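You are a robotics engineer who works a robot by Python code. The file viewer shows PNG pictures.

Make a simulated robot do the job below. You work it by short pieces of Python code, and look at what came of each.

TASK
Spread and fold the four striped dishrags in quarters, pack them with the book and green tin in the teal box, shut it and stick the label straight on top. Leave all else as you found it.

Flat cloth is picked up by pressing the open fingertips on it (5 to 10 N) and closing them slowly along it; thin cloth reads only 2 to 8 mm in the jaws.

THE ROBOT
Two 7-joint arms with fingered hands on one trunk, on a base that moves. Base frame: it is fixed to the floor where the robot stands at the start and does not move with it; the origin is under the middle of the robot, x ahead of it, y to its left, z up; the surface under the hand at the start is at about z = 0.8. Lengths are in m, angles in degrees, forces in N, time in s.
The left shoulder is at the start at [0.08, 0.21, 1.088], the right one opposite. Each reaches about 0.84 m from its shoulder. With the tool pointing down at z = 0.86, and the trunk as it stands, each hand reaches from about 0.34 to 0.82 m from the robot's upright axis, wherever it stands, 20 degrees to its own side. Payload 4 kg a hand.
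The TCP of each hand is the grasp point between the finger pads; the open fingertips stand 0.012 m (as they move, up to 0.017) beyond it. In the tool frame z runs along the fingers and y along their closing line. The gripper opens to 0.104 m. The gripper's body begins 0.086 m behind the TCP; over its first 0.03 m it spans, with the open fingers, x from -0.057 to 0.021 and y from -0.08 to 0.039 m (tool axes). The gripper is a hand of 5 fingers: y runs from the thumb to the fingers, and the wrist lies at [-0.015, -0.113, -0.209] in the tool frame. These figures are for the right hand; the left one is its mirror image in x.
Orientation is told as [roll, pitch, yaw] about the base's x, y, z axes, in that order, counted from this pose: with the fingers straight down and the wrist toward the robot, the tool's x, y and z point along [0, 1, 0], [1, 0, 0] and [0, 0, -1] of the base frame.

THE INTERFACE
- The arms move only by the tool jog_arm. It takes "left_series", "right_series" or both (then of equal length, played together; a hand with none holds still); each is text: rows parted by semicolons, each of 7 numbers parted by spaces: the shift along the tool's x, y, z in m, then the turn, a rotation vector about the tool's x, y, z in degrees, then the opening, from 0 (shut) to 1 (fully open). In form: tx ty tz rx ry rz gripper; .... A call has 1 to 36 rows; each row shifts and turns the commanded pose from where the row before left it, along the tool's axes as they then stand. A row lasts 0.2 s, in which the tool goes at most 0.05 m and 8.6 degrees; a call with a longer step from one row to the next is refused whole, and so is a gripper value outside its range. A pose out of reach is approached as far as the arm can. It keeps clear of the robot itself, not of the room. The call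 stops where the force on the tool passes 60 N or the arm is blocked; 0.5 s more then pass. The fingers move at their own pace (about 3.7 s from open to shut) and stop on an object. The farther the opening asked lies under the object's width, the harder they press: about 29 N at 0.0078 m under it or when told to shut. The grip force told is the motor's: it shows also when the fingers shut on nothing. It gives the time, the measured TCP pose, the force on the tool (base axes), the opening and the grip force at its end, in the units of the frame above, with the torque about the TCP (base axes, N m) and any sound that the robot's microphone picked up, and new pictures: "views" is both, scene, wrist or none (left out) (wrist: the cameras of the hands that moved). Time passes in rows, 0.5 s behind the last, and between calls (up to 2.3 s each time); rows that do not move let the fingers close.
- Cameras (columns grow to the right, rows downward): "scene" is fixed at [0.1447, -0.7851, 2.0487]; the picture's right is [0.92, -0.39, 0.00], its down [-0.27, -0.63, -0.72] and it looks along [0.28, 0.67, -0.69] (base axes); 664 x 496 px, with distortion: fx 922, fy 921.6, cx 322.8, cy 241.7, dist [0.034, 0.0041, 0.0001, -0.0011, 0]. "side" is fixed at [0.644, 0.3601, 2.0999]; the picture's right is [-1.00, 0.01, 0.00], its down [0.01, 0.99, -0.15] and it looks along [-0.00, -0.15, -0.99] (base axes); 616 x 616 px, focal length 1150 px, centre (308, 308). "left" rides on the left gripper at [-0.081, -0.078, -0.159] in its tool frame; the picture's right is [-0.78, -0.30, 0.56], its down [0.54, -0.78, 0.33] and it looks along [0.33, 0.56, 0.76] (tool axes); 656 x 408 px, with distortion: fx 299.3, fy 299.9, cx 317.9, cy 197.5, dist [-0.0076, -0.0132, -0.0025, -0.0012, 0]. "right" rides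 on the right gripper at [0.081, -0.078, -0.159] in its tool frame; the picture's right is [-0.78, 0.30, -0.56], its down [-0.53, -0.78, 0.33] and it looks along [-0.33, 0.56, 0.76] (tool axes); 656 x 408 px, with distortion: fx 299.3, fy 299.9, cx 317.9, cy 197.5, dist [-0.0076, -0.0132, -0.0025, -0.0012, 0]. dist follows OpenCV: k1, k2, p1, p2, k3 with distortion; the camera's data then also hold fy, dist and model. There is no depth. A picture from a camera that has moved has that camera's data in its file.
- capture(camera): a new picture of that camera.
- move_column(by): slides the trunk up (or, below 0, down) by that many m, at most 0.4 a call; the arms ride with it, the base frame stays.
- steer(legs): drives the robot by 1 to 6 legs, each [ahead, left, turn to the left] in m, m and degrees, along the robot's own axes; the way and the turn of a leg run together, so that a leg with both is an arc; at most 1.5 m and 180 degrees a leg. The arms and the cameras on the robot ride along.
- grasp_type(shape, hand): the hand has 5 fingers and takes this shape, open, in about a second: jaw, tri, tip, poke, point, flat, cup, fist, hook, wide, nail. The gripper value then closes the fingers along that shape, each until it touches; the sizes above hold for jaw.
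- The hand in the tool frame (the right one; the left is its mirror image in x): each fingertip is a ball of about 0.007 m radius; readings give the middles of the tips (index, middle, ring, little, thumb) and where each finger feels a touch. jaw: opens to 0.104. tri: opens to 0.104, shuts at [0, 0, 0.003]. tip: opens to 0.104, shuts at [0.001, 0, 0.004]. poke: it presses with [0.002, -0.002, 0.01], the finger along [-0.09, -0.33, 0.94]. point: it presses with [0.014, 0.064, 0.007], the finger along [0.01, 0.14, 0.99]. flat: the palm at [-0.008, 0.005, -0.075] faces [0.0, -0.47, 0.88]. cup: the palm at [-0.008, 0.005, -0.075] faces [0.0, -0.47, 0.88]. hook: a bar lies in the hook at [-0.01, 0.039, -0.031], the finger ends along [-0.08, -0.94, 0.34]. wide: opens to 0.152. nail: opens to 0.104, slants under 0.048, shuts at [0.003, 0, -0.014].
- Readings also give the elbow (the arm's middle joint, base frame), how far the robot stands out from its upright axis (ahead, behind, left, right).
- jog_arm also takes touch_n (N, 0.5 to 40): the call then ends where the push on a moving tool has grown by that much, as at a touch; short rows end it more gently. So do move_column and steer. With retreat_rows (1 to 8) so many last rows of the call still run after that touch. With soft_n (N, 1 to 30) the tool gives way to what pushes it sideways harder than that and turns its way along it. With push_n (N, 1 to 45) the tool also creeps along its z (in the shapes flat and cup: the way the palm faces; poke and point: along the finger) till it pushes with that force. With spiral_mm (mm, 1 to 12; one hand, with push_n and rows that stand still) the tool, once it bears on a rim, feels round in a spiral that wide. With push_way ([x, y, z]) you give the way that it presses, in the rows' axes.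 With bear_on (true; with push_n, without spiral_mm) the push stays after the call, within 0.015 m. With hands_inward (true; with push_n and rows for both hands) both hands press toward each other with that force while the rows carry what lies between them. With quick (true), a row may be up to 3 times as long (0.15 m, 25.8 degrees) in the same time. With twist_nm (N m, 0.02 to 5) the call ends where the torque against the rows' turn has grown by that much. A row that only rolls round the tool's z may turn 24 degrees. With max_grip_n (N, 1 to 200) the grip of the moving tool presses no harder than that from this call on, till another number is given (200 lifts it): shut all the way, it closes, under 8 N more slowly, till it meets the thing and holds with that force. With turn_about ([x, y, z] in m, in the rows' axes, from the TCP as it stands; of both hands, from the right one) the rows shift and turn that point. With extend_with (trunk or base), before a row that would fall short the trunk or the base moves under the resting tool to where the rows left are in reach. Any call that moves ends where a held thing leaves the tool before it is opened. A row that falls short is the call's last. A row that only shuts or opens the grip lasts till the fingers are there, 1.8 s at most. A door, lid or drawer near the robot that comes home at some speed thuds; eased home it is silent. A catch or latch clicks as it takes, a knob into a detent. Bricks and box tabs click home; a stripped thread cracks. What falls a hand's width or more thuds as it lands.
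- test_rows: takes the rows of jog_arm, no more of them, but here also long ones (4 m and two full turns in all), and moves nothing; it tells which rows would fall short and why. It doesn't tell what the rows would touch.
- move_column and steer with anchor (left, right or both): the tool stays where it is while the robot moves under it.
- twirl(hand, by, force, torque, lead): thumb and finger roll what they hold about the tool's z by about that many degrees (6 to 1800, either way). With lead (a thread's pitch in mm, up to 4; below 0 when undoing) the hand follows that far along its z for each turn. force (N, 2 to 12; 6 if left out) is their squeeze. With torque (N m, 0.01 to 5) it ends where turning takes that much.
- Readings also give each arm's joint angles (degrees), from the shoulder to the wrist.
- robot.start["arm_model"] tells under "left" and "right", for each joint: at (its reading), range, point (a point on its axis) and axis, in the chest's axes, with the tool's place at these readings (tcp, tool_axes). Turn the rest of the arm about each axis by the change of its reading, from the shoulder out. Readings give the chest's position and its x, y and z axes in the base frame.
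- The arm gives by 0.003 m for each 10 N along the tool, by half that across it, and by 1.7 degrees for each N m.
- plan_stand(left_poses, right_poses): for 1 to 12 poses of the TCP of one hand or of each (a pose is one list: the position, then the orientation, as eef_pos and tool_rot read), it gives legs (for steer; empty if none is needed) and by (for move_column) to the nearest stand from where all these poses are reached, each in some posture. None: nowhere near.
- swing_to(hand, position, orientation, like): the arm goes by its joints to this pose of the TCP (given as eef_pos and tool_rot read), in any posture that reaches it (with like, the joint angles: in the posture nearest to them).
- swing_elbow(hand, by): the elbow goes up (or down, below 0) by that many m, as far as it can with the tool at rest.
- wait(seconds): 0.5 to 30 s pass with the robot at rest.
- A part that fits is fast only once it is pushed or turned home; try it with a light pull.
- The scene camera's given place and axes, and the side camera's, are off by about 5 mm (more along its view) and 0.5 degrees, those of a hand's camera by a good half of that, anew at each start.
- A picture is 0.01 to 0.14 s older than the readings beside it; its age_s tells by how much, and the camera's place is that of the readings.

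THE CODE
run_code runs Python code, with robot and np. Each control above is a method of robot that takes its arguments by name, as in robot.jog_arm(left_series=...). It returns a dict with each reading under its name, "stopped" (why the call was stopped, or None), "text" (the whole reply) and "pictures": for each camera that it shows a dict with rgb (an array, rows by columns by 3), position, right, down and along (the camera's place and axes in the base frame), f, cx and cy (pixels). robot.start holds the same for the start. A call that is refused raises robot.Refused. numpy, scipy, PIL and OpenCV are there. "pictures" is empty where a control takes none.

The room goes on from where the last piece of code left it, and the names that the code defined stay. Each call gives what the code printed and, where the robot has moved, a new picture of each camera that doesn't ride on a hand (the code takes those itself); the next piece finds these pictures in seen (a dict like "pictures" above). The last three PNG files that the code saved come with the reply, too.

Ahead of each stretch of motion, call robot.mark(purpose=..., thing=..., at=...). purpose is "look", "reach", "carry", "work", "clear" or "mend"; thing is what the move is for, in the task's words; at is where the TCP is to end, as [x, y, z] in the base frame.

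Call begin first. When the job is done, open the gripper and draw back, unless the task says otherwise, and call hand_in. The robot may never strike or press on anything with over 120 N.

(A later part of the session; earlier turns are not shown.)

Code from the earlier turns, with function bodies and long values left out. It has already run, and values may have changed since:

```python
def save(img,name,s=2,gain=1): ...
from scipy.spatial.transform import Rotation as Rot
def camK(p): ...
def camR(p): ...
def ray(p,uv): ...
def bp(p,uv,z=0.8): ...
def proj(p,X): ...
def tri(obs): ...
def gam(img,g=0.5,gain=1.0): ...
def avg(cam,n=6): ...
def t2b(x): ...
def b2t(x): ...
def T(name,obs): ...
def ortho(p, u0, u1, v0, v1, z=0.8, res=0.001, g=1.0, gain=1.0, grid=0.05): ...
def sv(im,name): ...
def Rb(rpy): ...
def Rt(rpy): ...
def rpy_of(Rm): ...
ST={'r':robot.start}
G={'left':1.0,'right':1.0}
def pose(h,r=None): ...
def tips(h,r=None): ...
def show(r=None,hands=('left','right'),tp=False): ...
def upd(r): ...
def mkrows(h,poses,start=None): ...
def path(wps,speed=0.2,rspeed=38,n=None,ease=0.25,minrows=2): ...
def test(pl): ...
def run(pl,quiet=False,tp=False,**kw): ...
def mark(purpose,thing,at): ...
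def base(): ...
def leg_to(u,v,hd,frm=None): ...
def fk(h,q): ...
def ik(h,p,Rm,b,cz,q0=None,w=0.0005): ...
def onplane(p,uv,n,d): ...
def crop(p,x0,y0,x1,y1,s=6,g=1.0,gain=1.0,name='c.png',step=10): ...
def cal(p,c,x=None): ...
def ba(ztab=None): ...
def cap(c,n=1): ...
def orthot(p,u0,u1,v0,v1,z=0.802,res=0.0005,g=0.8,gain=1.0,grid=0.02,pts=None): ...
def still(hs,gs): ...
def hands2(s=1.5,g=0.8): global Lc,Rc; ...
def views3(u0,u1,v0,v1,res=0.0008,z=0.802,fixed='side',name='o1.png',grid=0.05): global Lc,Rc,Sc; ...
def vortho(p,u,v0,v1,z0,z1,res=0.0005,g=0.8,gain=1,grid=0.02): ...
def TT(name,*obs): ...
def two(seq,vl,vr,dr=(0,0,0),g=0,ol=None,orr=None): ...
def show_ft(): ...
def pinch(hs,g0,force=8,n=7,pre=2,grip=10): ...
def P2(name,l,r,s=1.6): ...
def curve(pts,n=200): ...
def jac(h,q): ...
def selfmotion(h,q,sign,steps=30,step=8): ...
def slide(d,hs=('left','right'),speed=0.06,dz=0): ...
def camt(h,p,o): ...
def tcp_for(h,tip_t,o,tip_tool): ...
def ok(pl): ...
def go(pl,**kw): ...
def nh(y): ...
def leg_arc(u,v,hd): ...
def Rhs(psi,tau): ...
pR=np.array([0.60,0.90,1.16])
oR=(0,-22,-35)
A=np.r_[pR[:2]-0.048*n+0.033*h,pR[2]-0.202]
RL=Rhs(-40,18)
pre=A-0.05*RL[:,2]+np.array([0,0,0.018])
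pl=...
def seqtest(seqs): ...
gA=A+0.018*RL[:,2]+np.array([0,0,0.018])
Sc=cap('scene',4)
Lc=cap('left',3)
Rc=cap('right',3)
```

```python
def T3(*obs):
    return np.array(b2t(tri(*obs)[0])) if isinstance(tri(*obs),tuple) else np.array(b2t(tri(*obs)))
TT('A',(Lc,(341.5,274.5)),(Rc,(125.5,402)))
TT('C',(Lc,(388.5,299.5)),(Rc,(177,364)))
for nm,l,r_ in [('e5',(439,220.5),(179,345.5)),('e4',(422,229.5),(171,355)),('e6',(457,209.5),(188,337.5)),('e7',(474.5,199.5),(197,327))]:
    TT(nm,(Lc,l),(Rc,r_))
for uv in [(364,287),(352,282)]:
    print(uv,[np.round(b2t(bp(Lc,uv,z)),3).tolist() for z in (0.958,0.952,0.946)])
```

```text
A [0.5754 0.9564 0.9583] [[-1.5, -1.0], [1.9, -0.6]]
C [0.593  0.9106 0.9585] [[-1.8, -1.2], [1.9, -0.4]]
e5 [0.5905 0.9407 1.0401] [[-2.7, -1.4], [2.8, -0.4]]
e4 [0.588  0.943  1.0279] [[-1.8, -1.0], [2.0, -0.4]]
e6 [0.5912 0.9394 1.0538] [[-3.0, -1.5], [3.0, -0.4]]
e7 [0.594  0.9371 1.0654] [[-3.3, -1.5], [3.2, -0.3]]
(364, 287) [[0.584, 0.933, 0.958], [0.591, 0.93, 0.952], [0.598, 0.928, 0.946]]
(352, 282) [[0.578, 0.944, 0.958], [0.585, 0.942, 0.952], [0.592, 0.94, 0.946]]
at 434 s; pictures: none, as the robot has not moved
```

```python
TT('bulge',(Lc,(372,378)),(Sc,(353,96)))
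RL=Rhs(-48,16)
Gp=np.array([0.5896,0.939,0.973]); tcp=Gp-0.003*RL[:,2]-0.002*RL[:,1]
im=Lc['rgb'].astype(np.uint8).copy()
import cv2
for P,c in [(Gp,(255,0,0)),(tcp-0.022*RL[:,1],(0,0,255)),(tcp+0.022*RL[:,1],(0,255,0))]:
    uv=proj(Lc,t2b(P)); uv=np.ravel(uv); cv2.circle(im,(int(uv[0]),int(uv[1])),4,c,1)
sv(cv2.resize(im[150:408,250:560],None,fx=3,fy=3),'c1.png'); print(tcp,tcp-0.022*RL[:,1])
```

```text
bulge [0.5198 0.9019 0.9549] [[-2.3, 7.7], [1.9, -1.3]]
[0.5862 0.9398 0.9738] [0.5698 0.9251 0.9738]
at 434 s; pictures: c1.png
```

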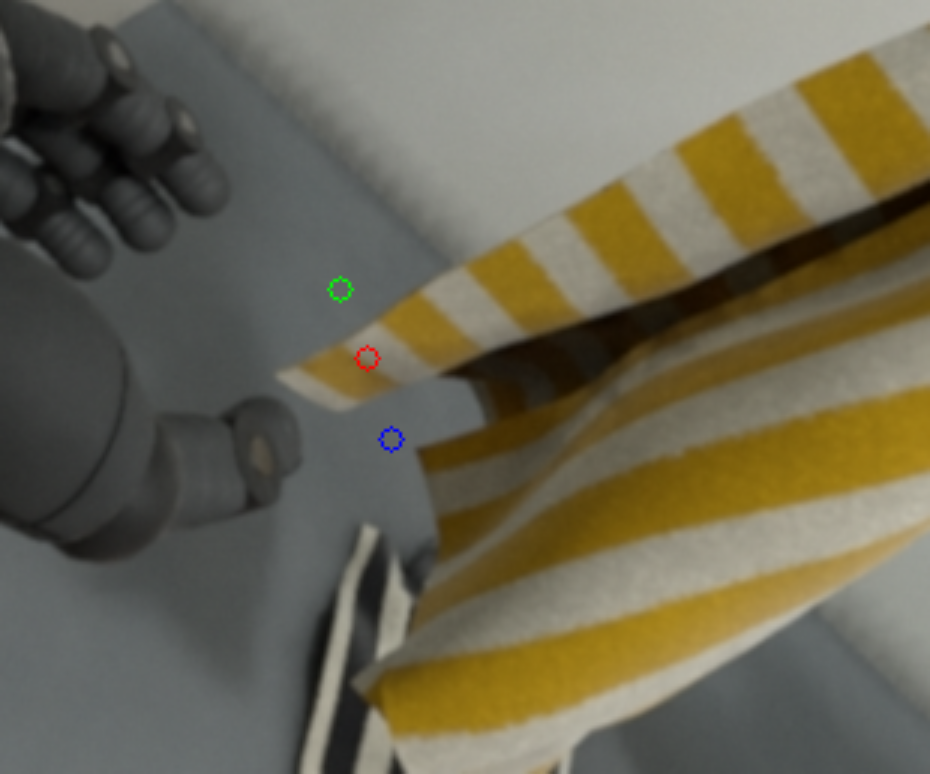

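```python
pl=path({'left':[(tcp-0.028*RL[:,2],RL,0.27),(tcp,RL,0.25)]},speed=0.05)
go(pl,tp=True)
a=cap('left',1)
mark('work','yellow striped dishrag',tcp)
r=upd(robot.jog_arm(**still(('left',),[0.17,0.09,0.0,0.0]),max_grip_n=10)); G['left']=0; show(tp=True)
hands2(1.0)
crop(a,250,150,560,408,s=3,name='c1.png')
```

```text
t 435.9 stopped: None | base [-0.0121  0.9408] -0.6 chest z 1.2307
  left [0.586  0.9402 0.9737] [-73.8   0.3  42.3] F [-3.8  0.8  1.6] w 0.0274 gf 0.0 q [ 102  -23 -110   92  -12  -23   70] elb [0.07 1.04 0.95]
    tips [[0.6048, 0.95, 0.9789], [0.6016, 0.9531, 0.9621], [0.596, 0.9595, 0.9482], [0.5868, 0.9737, 0.9368], [0.5724, 0.9247, 0.973]]
  > left joints allow a turn about the tool's z of: [10.0, -20.0]
t 438.7 stopped: None | base [-0.0121  0.9408] -0.6 chest z 1.2307
  left [0.5855 0.9398 0.974 ] [-73.8   0.3  42.3] F [-3.7  0.3  1.9] w 0.0 gf 10.6 q [ 102  -23 -109   92  -12  -23   71] elb [0.07 1.04 0.95]
    tips [[0.5931, 0.9372, 0.9769], [0.588, 0.9393, 0.962], [0.581, 0.9454, 0.9477], [0.5699, 0.9575, 0.936], [0.5821, 0.9315, 0.972]]
  right [0.5994 0.9    1.1602] [ -0.3 -21.9 -34.6] F [-0.3 -1.1 -2.7] w 0.0101 gf 9.8 q [-47  67  20  71 -70 -90  36] elb [0.24 0.93 1.1 ]
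    tips [[0.6118, 0.8986, 1.1612], [0.6016, 0.8848, 1.161], [0.5879, 0.8738, 1.1626], [0.5788, 0.8627, 1.1753], [0.5966, 0.9033, 1.1588]]
  > left_mean force: [-3.3, 1.77, 1.61]
  > right_mean force: [-0.74, -0.9, -2.37]
  > left joints allow a turn about the tool's z of: [10.0, -20.0]
at 439 s; pictures: scene, side, hands.png, c1.png
```

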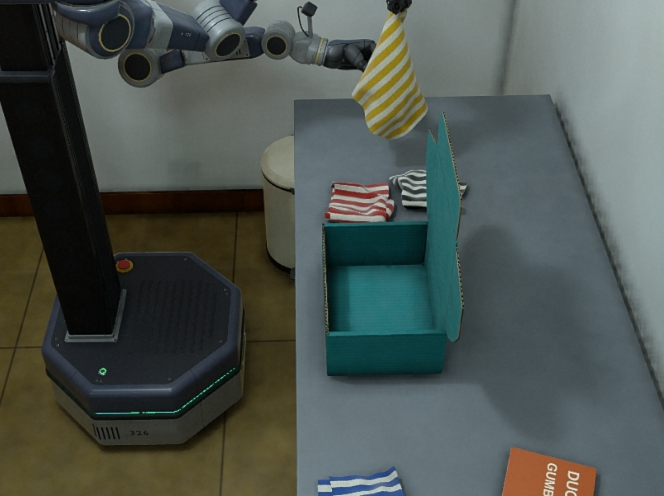

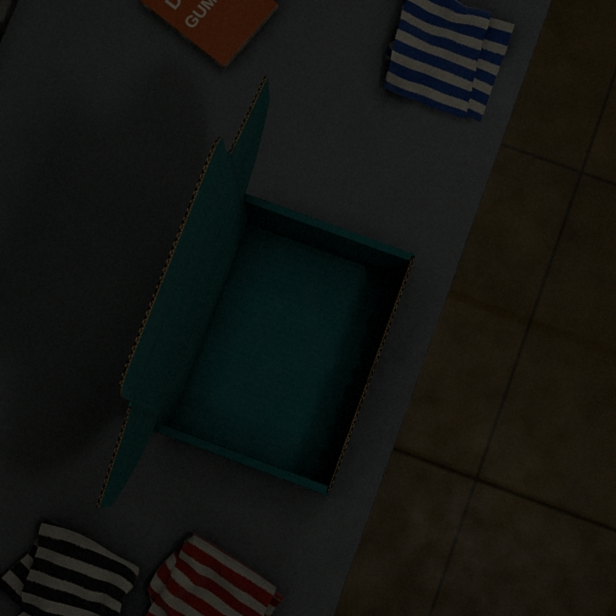

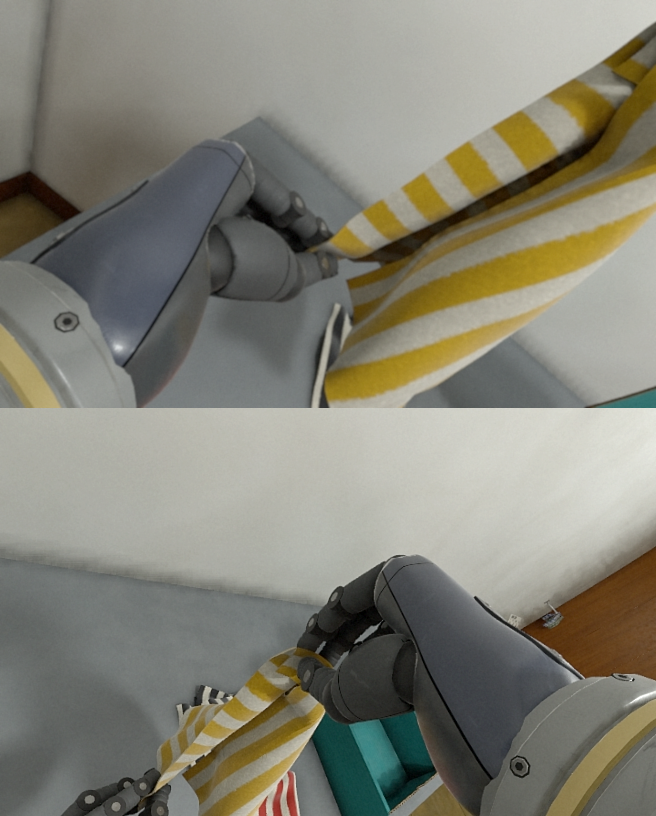

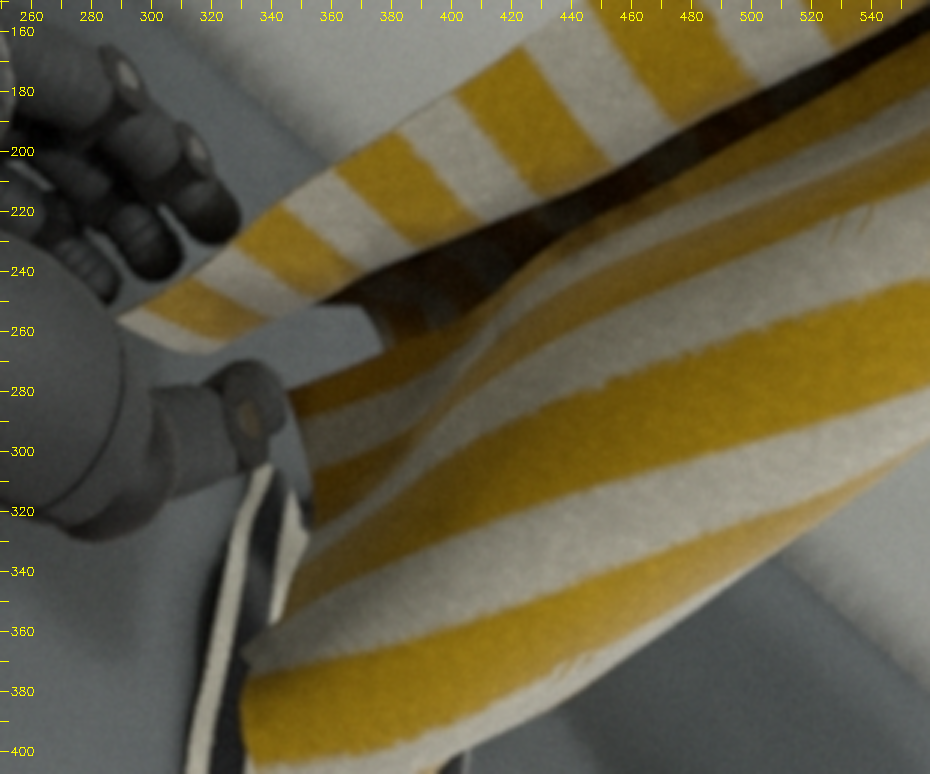

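```python
Rl1=Rt((0,-25,-12)); Rl0=pose('left')[1]
def slerp(A,B,t): return (Rot.from_matrix(A)*Rot.from_rotvec(t*Rot.from_matrix(A.T@B).as_rotvec())).as_matrix()
pl=path({'right':[((0.607,0.895,1.155),(0,-23,-5),0),((0.62,0.892,1.135),(0,-24,27),0),((0.635,0.895,1.09),(0,-25,55),0)],
 'left':[((0.595,0.99,1.005),slerp(Rl0,Rl1,0.33),0),((0.613,1.045,1.045),slerp(Rl0,Rl1,0.66),0),((0.635,1.075,1.09),Rl1,0)]},speed=0.10,rspeed=32)
print(len(pl['left']),[round(float(np.linalg.norm(a[0]-b[0])),3) for a,b in zip(pl['left'],pl['right'])][::2])
print(min(np.linalg.norm(camt('left',x[0],x[1])-camt('right',y[0],y[1])) for x,y in zip(pl['left'],pl['right'])))
go(pl,tp=True)
hands2(1.0)
Sc=cap('scene',4); crop(Sc,340,0,480,170,s=5,name='c2.png')
```

```text
19 [0.19, 0.187, 0.181, 0.178, 0.177, 0.177, 0.177, 0.176, 0.178, 0.18]
0.12442405720660372
left hand would fall short: row 6, 7, 8, 9, 10, 11, 12, 13, 14, 15, 16, 17, 18, 19 (row 6: joint 1 at its end (1 is at the shoulder); short by 0.011 m and 5.0 degrees; another posture of the arm reaches the last pose; with extend_with the robot looks for a place from which the rows are in reach)
left fingertips at the last pose, as now bent (base frame): [[0.983, 0.762, 1.088], [0.992, 0.777, 1.086], [0.997, 0.792, 1.09], [1.003, 0.808, 1.101], [0.978, 0.774, 1.083]]
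right fingertips at the last pose, as now bent (base frame): [[0.923, 0.614, 1.092], [0.932, 0.6, 1.092], [0.938, 0.583, 1.093], [0.944, 0.569, 1.105], [0.914, 0.602, 1.089]]
Traceback (most recent call last):
  File "code148", line 7, in <module>
    go(pl,tp=True)
    ~~^^^^^^^^^^^^
  File "code105", line 9, in go
    assert ok(pl),'out of reach'
           ~~^^^^
AssertionError: out of reach
at 440 s; pictures: scene, side
```

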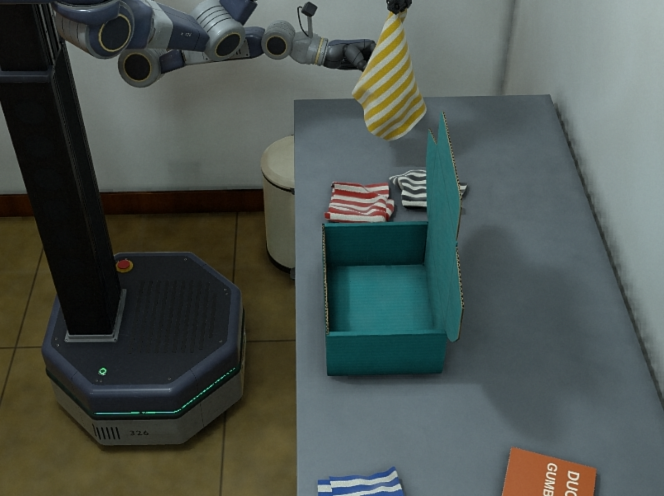

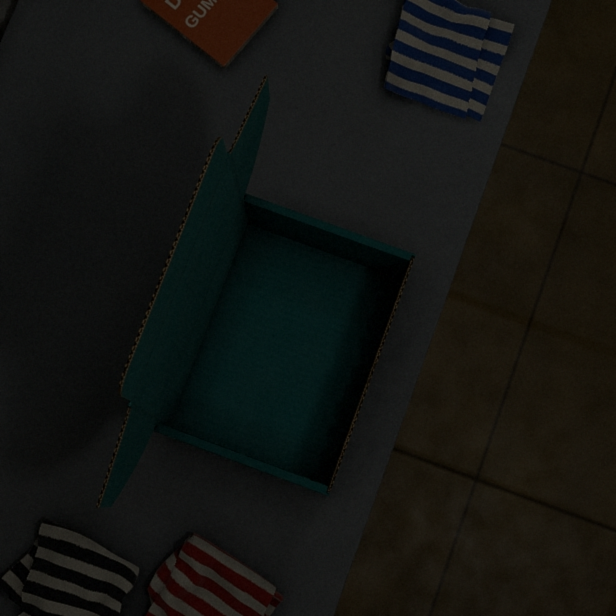

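```python
for s in (1,-1): 
    print(s,[(q.tolist(),e.tolist()) for q,e in selfmotion('left',ST['r']['left_joint angles'],s,steps=36)[::4]])
def short(pl):
    t=robot.test_rows(**{h+'_series':mkrows(h,pl[h]) for h in pl})['text']; return t.split('\n')[0][:170]
Rm1=Rt((-40,-15,10))
for nm,L in [('a',[((0.585,0.995,1.0),Rhs(-48,25),0),((0.60,1.05,1.04),slerp(Rhs(-48,25),Rl1,0.45),0),((0.635,1.075,1.09),Rl1,0)]),
             ('b',[((0.585,0.995,1.0),Rhs(-55,35),0),((0.60,1.05,1.04),slerp(Rhs(-55,35),Rt((0,-25,-30)),0.5),0),((0.635,1.075,1.09),Rt((0,-25,-30)),0)]),
             ('c',[((0.60,1.0,1.0),Rhs(-60,20),0),((0.62,1.05,1.04),slerp(Rhs(-65,25),Rt((0,-25,-35)),0.4),0),((0.635,1.075,1.09),Rt((0,-25,-35)),0)])]:
    p=path({'left':L},speed=0.10,rspeed=32); print(nm,len(p['left']),short(p))
```

```text
1 [([100, -25, -106, 92, -9, -22, 65], [0.07, 1.03, 0.96]), ([97, -34, -94, 92, 5, -22, 40], [0.07, 0.98, 0.98]), ([97, -44, -85, 92, 18, -24, 15], [0.08, 0.94, 1.02]), ([100, -56, -75, 92, 29, -29, -10], [0.09, 0.9, 1.07]), ([106, -70, -63, 92, 34, -37, -33], [0.13, 0.87, 1.14]), ([116, -84, -49, 92, 34, -47, -54], [0.19, 0.87, 1.21]), ([129, -95, -32, 92, 29, -56, -73], [0.25, 0.91, 1.28]), ([144, -102, -14, 92, 22, -63, -90], [0.3, 0.97, 1.31]), ([161, -103, 5, 92, 13, -68, -107], [0.34, 1.05, 1.32])]
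-1 [([104, -21, -113, 92, -15, -23, 76], [0.08, 1.05, 0.95]), ([118, -15, -134, 92, -23, -26, 93], [0.09, 1.09, 0.94]), ([136, -12, -157, 92, -28, -28, 103], [0.1, 1.11, 0.93]), ([156, -11, -180, 92, -30, -30, 111], [0.11, 1.13, 0.93]), ([177, -12, -204, 92, -32, -32, 117], [0.12, 1.15, 0.93]), ([196, -15, -228, 92, -34, -35, 125], [0.13, 1.18, 0.94]), ([210, -23, -251, 92, -35, -40, 138], [0.16, 1.22, 0.95]), ([215, -38, -270, 92, -33, -49, 156], [0.21, 1.27, 1.0]), ([212, -56, -285, 92, -27, -58, 175], [0.28, 1.3, 1.07])]
a 20 left hand would fall short: row 6, 7, 8, 9, 10, 11, 12, 13, 14, 15, 16, 17, 18, 19 (row 6: the arm would meet the other arm; short by 0.009 m and 2.0 degrees; another pos
b 21 left hand would fall short: row 4, 5, 6, 7, 8, 9, 10, 11, 12, 13, 14, 15, 16, 17, 18, 19, 20 (row 4: joint 1 at its end (1 is at the shoulder); short by 0.006 m and 2.0 d
c 23 left hand would fall short: row 4, 5, 6, 7, 8, 9, 10, 11, 12, 13, 14, 15, 16, 17, 18, 19, 20, 21 (row 4: joint 1 at its end (1 is at the shoulder); short by 0.007 m and 1
at 440 s; pictures: scene, side
```

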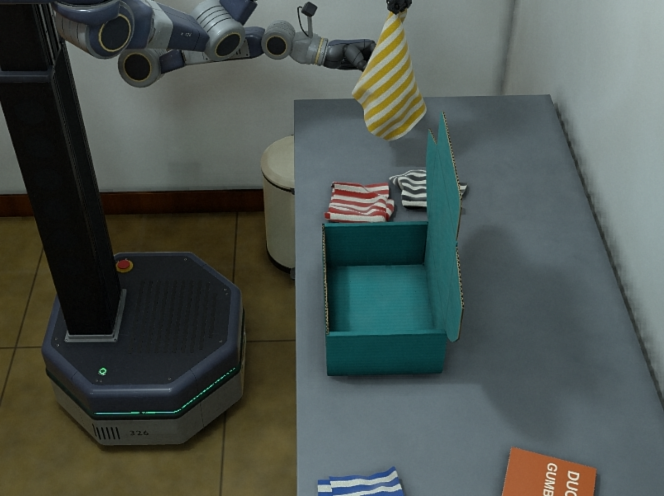

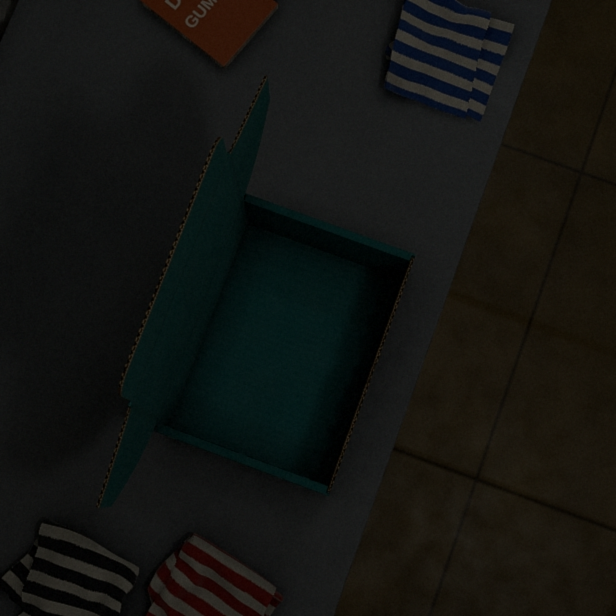

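```python
def mk(uin,z1=1.0,ymid=-30):
    Ra=Rhs(-42,18); Rb=Rt((0,-15,ymid))
    L=[((0.545,0.99,0.995),Ra,0),((uin+0.01,1.06,1.01),slerp(Ra,Rb,0.35),0),((uin,1.09,1.05),slerp(Ra,Rb,0.75),0),((uin+0.05,1.08,1.085),Rb,0),((0.635,1.075,1.09),Rl1,0)]
    R_=[((0.58,0.915,1.155),(0,-23,-15),0),((uin+0.04,0.925,1.12),(0,-24,10),0),((uin+0.02,0.92,1.10),(0,-25,30),0),((uin+0.055,0.902,1.09),(0,-25,45),0),((0.635,0.895,1.09),(0,-25,55),0)]
    return path({'left':L,'right':R_},speed=0.12,rspeed=35)
for uin in (0.53,0.50,0.47):
    p=mk(uin); print(uin,len(p['left']),short(p),max(round(float(np.linalg.norm(a[0]-b[0])),3) for a,b in list(zip(p['left'],p['right']))[3:]))
```

```text
0.53 26 left hand would fall short: row 10, 11, 12, 13, 14, 15, 16, 17, 18, 19, 20, 21, 22, 23 (row 10: joint 1 at its end (1 is at the shoulder); short by 0.005 m and 3.0 degree 0.183
0.5 27 every row is in reach 0.183
0.47 29 every row is in reach 0.183
at 440 s; pictures: scene, side
```

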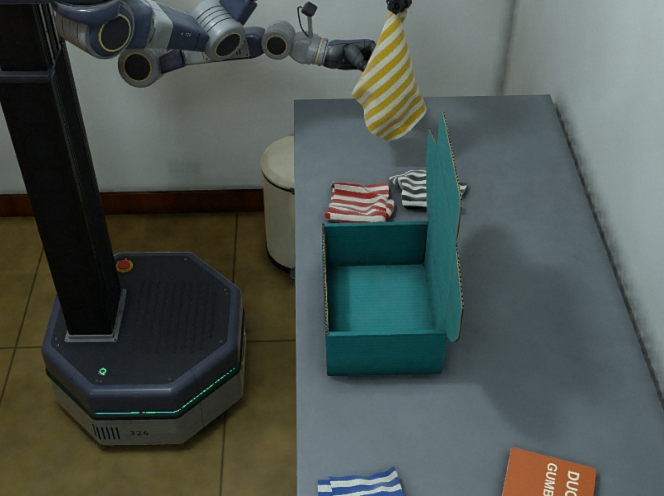

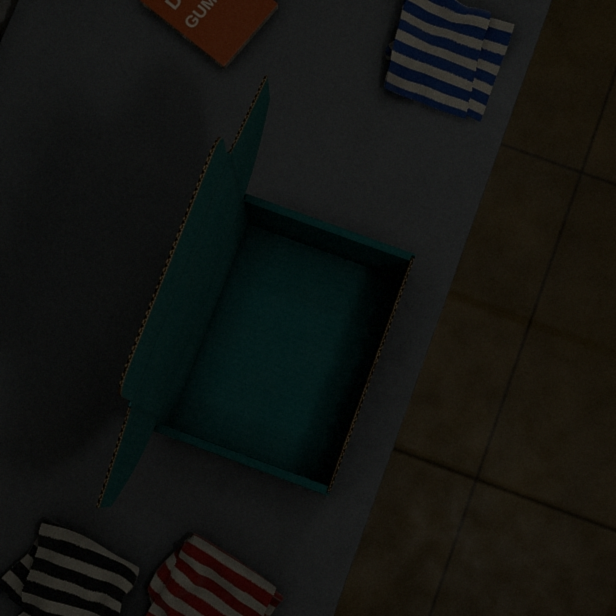

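```python
pl=mk(0.49)
print(min(np.linalg.norm(camt('left',x[0],x[1])-camt('right',y[0],y[1])) for x,y in zip(pl['left'],pl['right'])))
mark('work','yellow striped dishrag',(0.635,1.075,1.09))
go(pl,tp=True)
hands2(1.0)
Sc=cap('scene',4); crop(Sc,340,0,480,170,s=5,name='c2.png')
```

```text
0.1296213620166896
t 446.3 stopped: None | base [-0.0121  0.9408] -0.6 chest z 1.2309
  left [0.6358 1.0746 1.0894] [ -0.1 -25.1 -12.1] F [-3.7  2.   1.2] w 0.0 gf 10.1 q [ 32  57 -52  93  27 -66  24] elb [0.27 1.29 1.06]
    tips [[0.6396, 1.0671, 1.0869], [0.6427, 1.0839, 1.0859], [0.6422, 1.1011, 1.0892], [0.6404, 1.1177, 1.1005], [0.6306, 1.0766, 1.0822]]
  right [0.6358 0.8942 1.0909] [ -0.1 -25.   54.5] F [-0.6  0.3 -2.6] w 0.0101 gf 9.7 q [-20  61  36  69  22 -91 -57] elb [0.3  0.83 1.07]
    tips [[0.6374, 0.9066, 1.0925], [0.651, 0.8955, 1.093], [0.6617, 0.8822, 1.0935], [0.6724, 0.8724, 1.106], [0.634, 0.8926, 1.0893]]
  > left joints allow a turn about the tool's z of: [170.0, -180.0]
  > right joints allow a turn about the tool's z of: [170.0, -70.0]
at 447 s; pictures: scene, side, hands.png, c2.png
```

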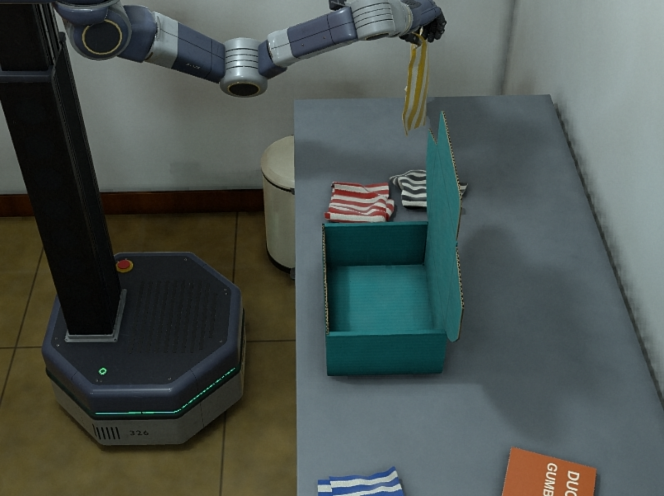

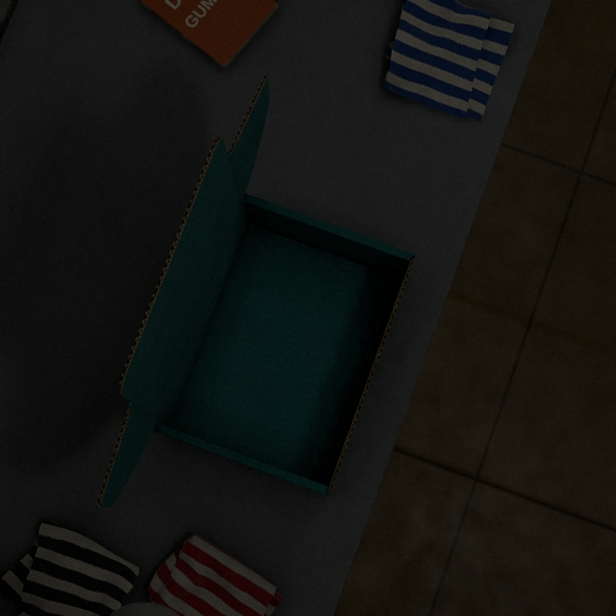

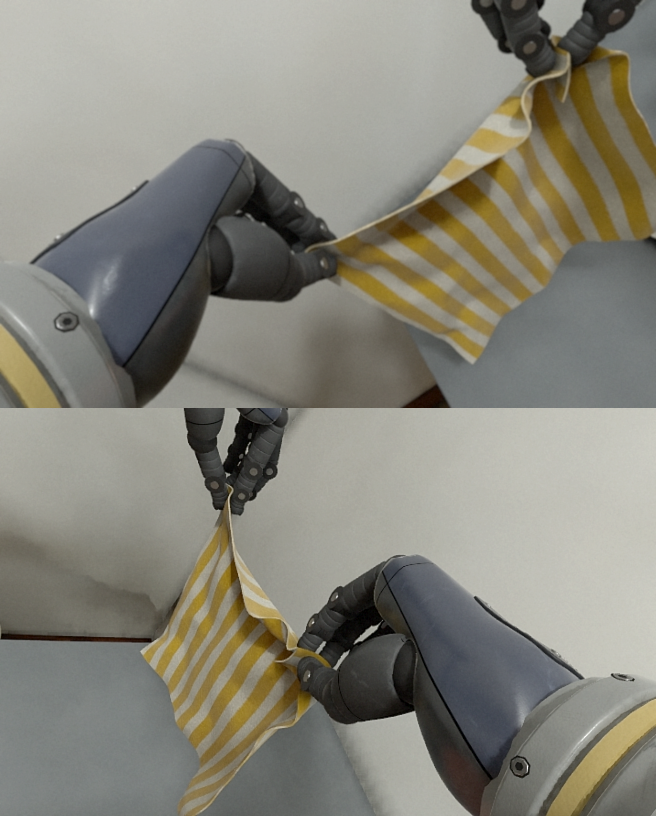

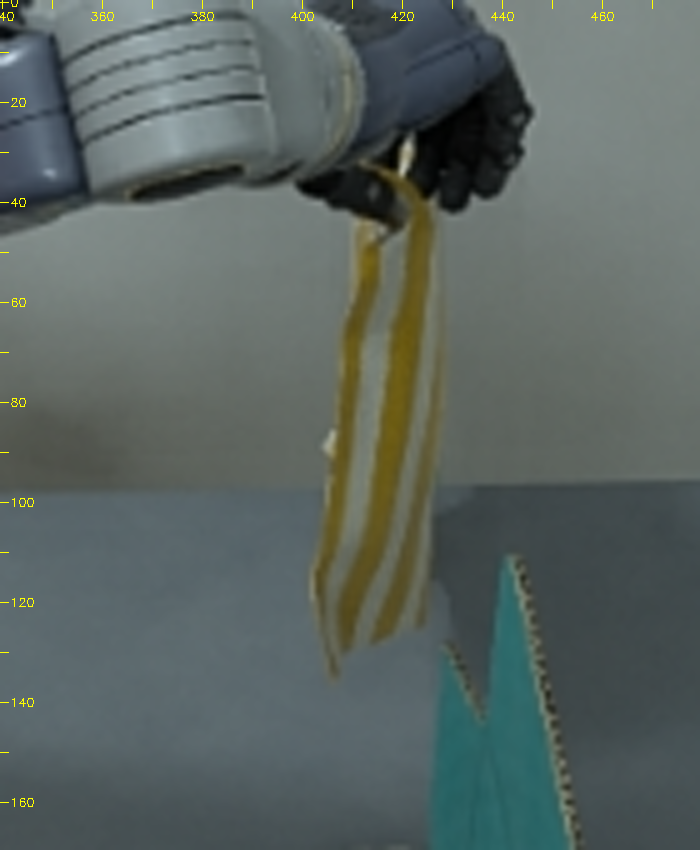

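```python
for o,u in [((-15,-15,92),0.65),((-22,-15,92),0.66),((-28,-15,95),0.67)]:
    pl=path({'right':[((u,0.897,1.085),o,0)],'left':[((u,1.077,1.08),(0,-28,-10),0)]},speed=0.1,rspeed=32)
    q,e,a,pts=ik('right',(u,0.897,1.085),Rt(o),base(),1.23)
    print(o,u,short(pl),np.round(q),np.round(pts[3],2),np.round(pts[5],2))
```

```text
(-15, -15, 92) 0.65 every row is in reach [ 11.  76. -35.  40.  84. -82. -78.] [0.35 0.66 1.14] [0.62 0.73 1.25]
(-22, -15, 92) 0.66 every row is in reach [ 12.  72. -34.  47.  80. -78. -79.] [0.34 0.66 1.12] [0.6  0.73 1.25]
(-28, -15, 95) 0.67 every row is in reach [ 11.  70. -31.  48.  78. -76. -85.] [0.34 0.66 1.11] [0.6  0.73 1.24]
at 447 s; pictures: scene, side
```

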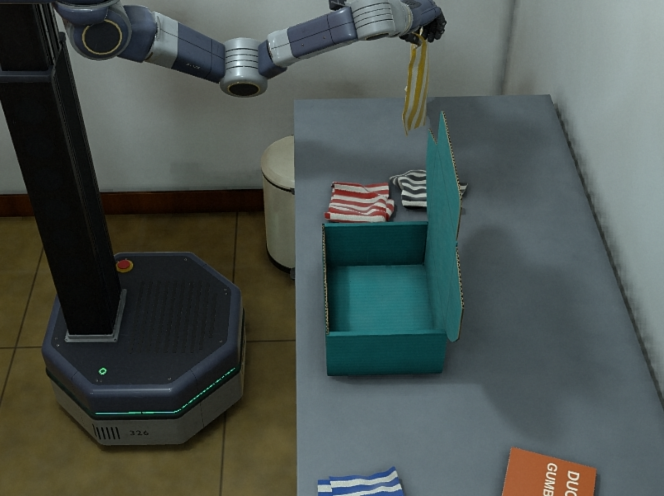

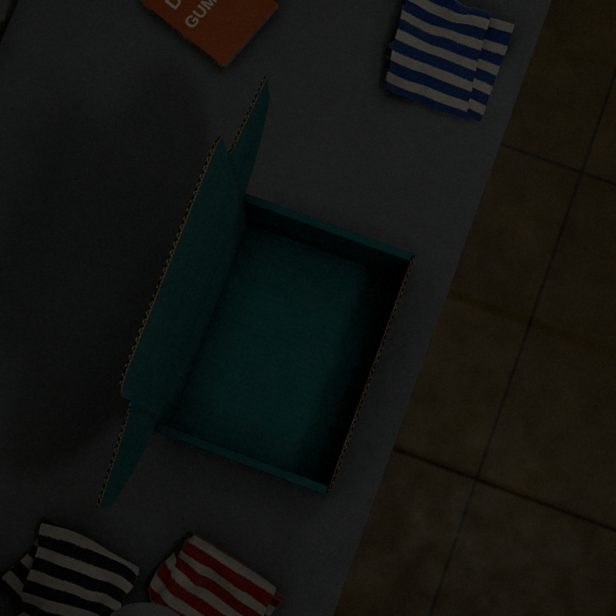

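```python
pl=path({'right':[((0.665,0.90,1.085),(-22,-12,96),0)],'left':[((0.665,1.082,1.08),(0,-28,-8),0)]},speed=0.1,rspeed=32)
go(pl,tp=True)
hands2(1.0)
Sc=cap('scene',4); crop(Sc,360,0,500,170,s=5,name='c2.png')
```

```text
t 449.4 stopped: None | base [-0.0121  0.9408] -0.6 chest z 1.2309
  right [0.6652 0.901  1.0849] [-22.3 -12.1  96.5] F [-0.5 -0.6 -2.6] w 0.0101 gf 10.1 q [-10  75  25  39  28 -96 -96] elb [0.34 0.78 1.14]
    tips [[0.6596, 0.9119, 1.082], [0.6758, 0.9113, 1.0892], [0.6906, 0.9074, 1.0967], [0.6992, 0.9084, 1.1137], [0.6652, 0.8983, 1.0837]]
  left [0.6652 1.0822 1.0804] [  0.1 -27.9  -8.4] F [-1.8  1.6  1.4] w 0.0 gf 10.3 q [ 30  56 -52  88  20 -61  26] elb [0.27 1.28 1.05]
    tips [[0.6696, 1.075, 1.0781], [0.6716, 1.092, 1.0771], [0.6699, 1.1091, 1.0804], [0.6664, 1.1255, 1.0914], [0.6602, 1.0838, 1.0729]]
  > left joints allow a turn about the tool's z of: [140.0, -160.0]
  > right joints allow a turn about the tool's z of: [200.0, -20.0]
at 450 s; pictures: scene, side, hands.png, c2.png
```

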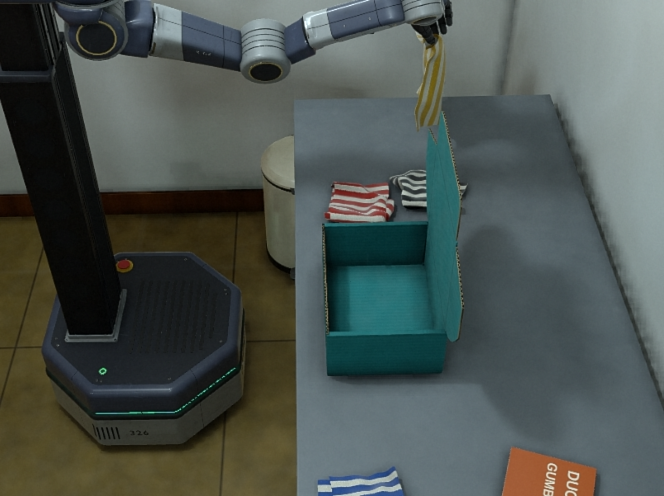

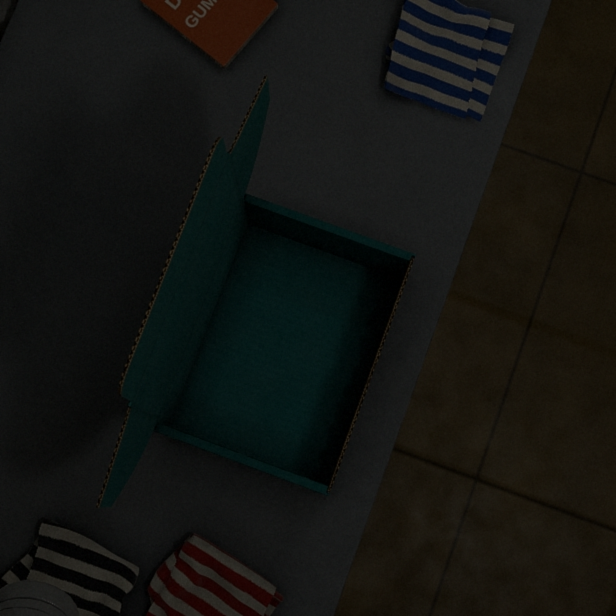

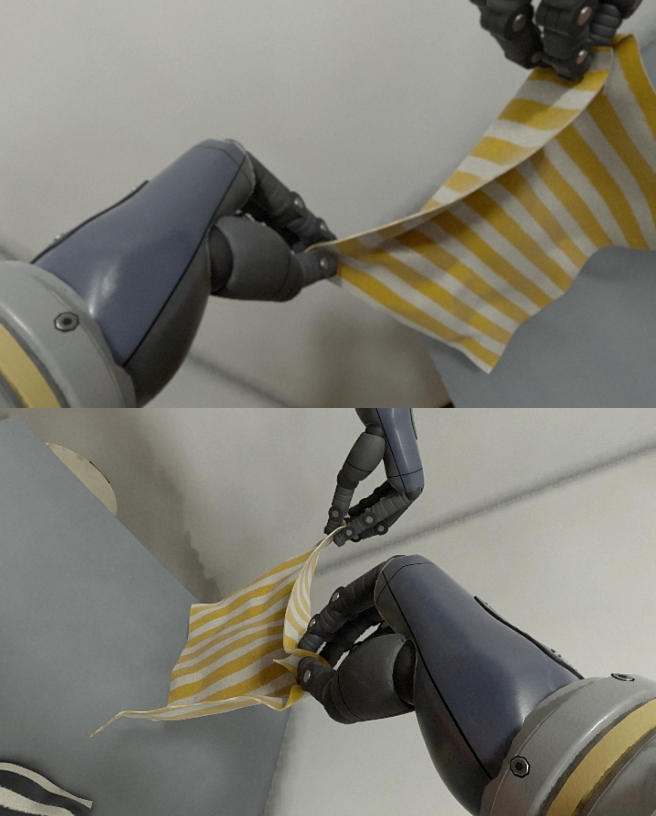

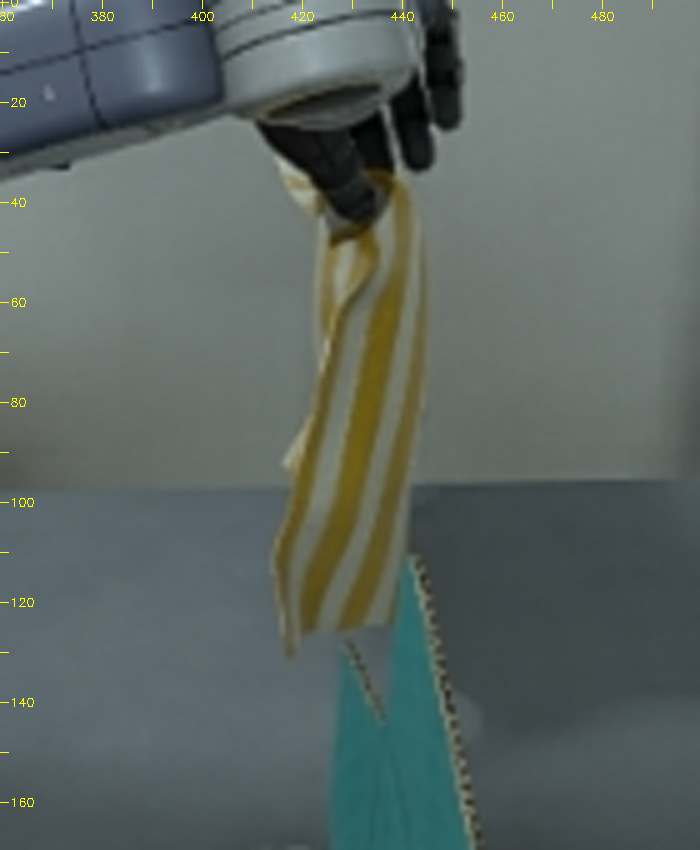

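```python
Rc=cap('right',3); Lc=cap('left',3); Sc=cap('scene',3)
TT('C',(Rc,(91,329)),(Sc,(417.5,131)))
TT('C2',(Rc,(122,304)),(Sc,(420,126)))
TT('bend',(Rc,(166,302)),(Sc,(438,125)))
TT('D',(Rc,(190,196)),(Lc,(494,373)),(Sc,(416,93)))
TT('mid',(Rc,(172,262)),(Lc,(590,252)))
crop(Rc,70,150,370,350,s=3.5,name='c1.png')
```

```text
C [0.6466 0.853  0.8951] [[1.4, 0.4], [-0.5, 0.2]]
C2 [0.6572 0.8827 0.8864] [[-1.1, -0.3], [0.4, -0.2]]
bend [0.7016 0.9127 0.8672] [[-3.0, -0.4], [1.1, -0.8]]
D [0.666  1.0572 0.8457] [[0.7, -0.4], [-1.4, -2.1], [-0.9, 0.8]]
mid [0.6701 0.9316 0.9109] [[4.5, 1.4], [5.4, 3.8]]
at 450 s; pictures: c1.png
```

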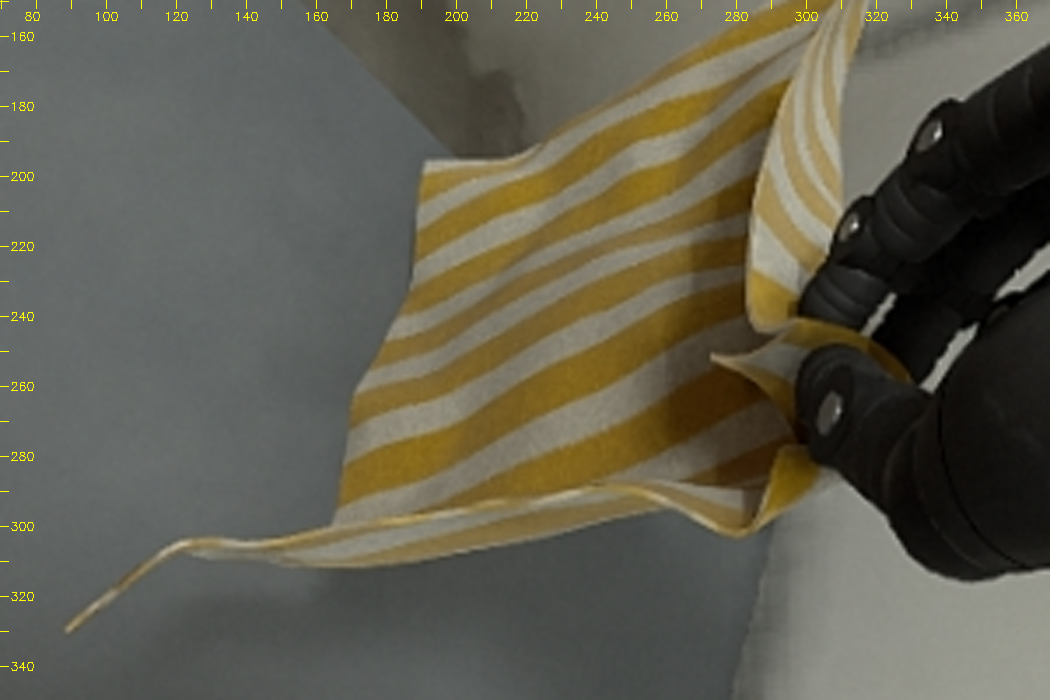

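```python
seq=[(0.662,1.045),(0.62,0.995),(0.53,0.905),(0.455,0.842),(0.428,0.823)]
oR=[(-22,-11,96),(-18,-9,95),(-10,-5,92),(-3,-3,89),(0,-2,88)]
pl=path({'right':[((u,0.901+0.001*i,z-0.001*i),o,0) for i,((u,z),o) in enumerate(zip(seq,oR))],
         'left':[((u,1.082+0.001*i,z),(0,-30,-6),0) for i,(u,z) in enumerate(seq)]},speed=0.10)
mark('work','yellow striped dishrag',(0.428,1.086,0.823))
go(pl,tp=True)
hands2(1.0)
views3(0.36,0.72,0.78,1.14,fixed='scene',res=0.0008)
```

```text
t 456.9 stopped: None | base [-0.0121  0.9408] -0.6 chest z 1.231
  right [0.4272 0.9059 0.8195] [ 0.2 -2.2 87.9] F [-0.1 -0.1 -0.4] w 0.0104 gf 9.9 q [-28  23  27  81  29 -97 -81] elb [0.15 0.78 0.95]
    tips [[0.4217, 0.9168, 0.8167], [0.4393, 0.9153, 0.8175], [0.4555, 0.9107, 0.8197], [0.4701, 0.9133, 0.8319], [0.4266, 0.9031, 0.8189]]
  left [0.4282 1.0834 0.8229] [  0.1 -29.9  -5.6] F [-3.   1.9  1.5] w 0.0 gf 10.0 q [ 23 -26 -20 106  18 -17 -29] elb [-0.07  1.1   0.97]
    tips [[0.433, 1.0764, 0.8208], [0.4342, 1.0934, 0.8198], [0.4316, 1.1105, 0.8229], [0.4269, 1.1268, 0.8338], [0.4234, 1.0847, 0.8152]]
  > left joints allow a turn about the tool's z of: [170.0, 0.0]
  > right joints allow a turn about the tool's z of: [250.0, -130.0]
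  off goal left [ 0.0002 -0.0026 -0.0001]
at 457 s; pictures: scene, side, hands.png, o1.png
```

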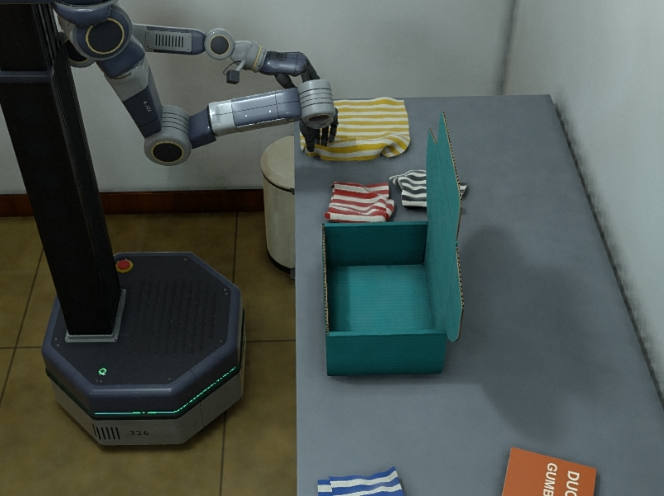

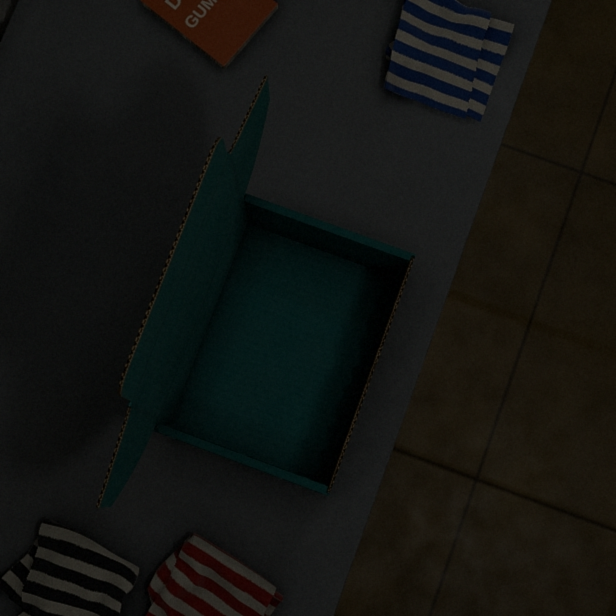

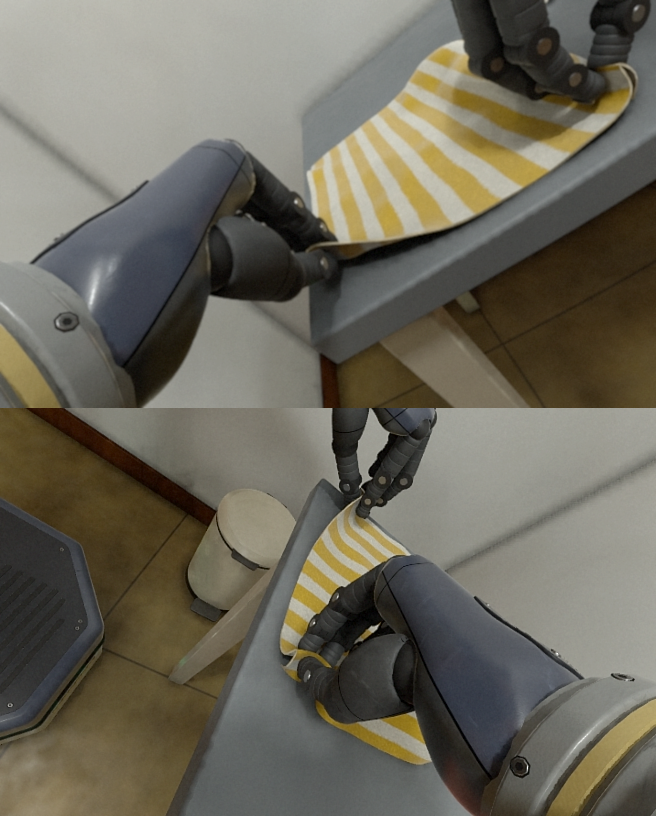

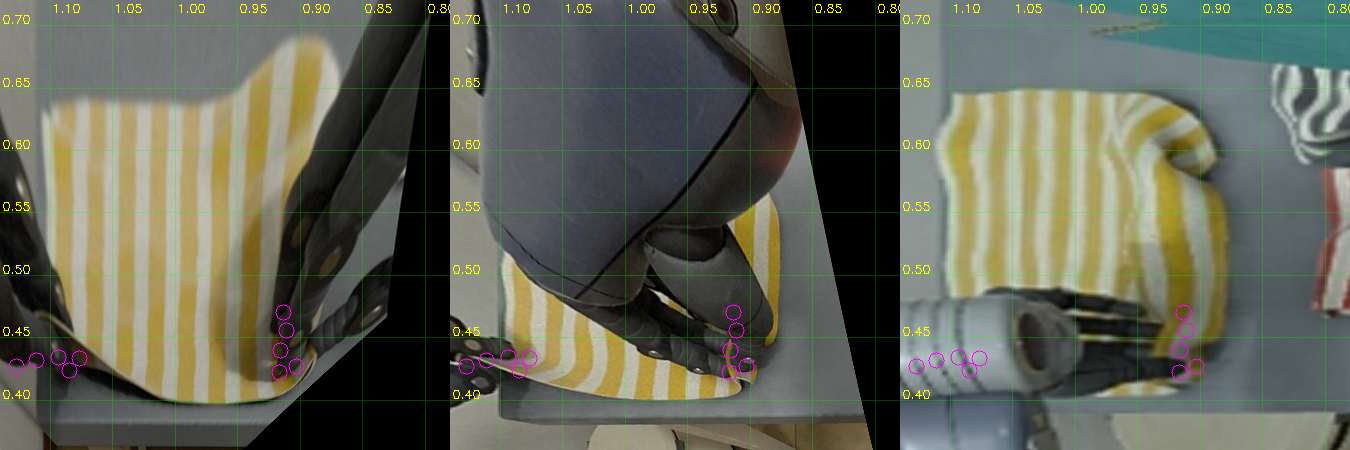

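```python
Sc=cap('scene',8); crop(Sc,290,85,425,175,s=8,name='c2.png')
Lc=cap('left',3); crop(Lc,300,20,656,280,s=3,name='c1.png')
```

```text
at 457 s; pictures: c2.png, c1.png
```

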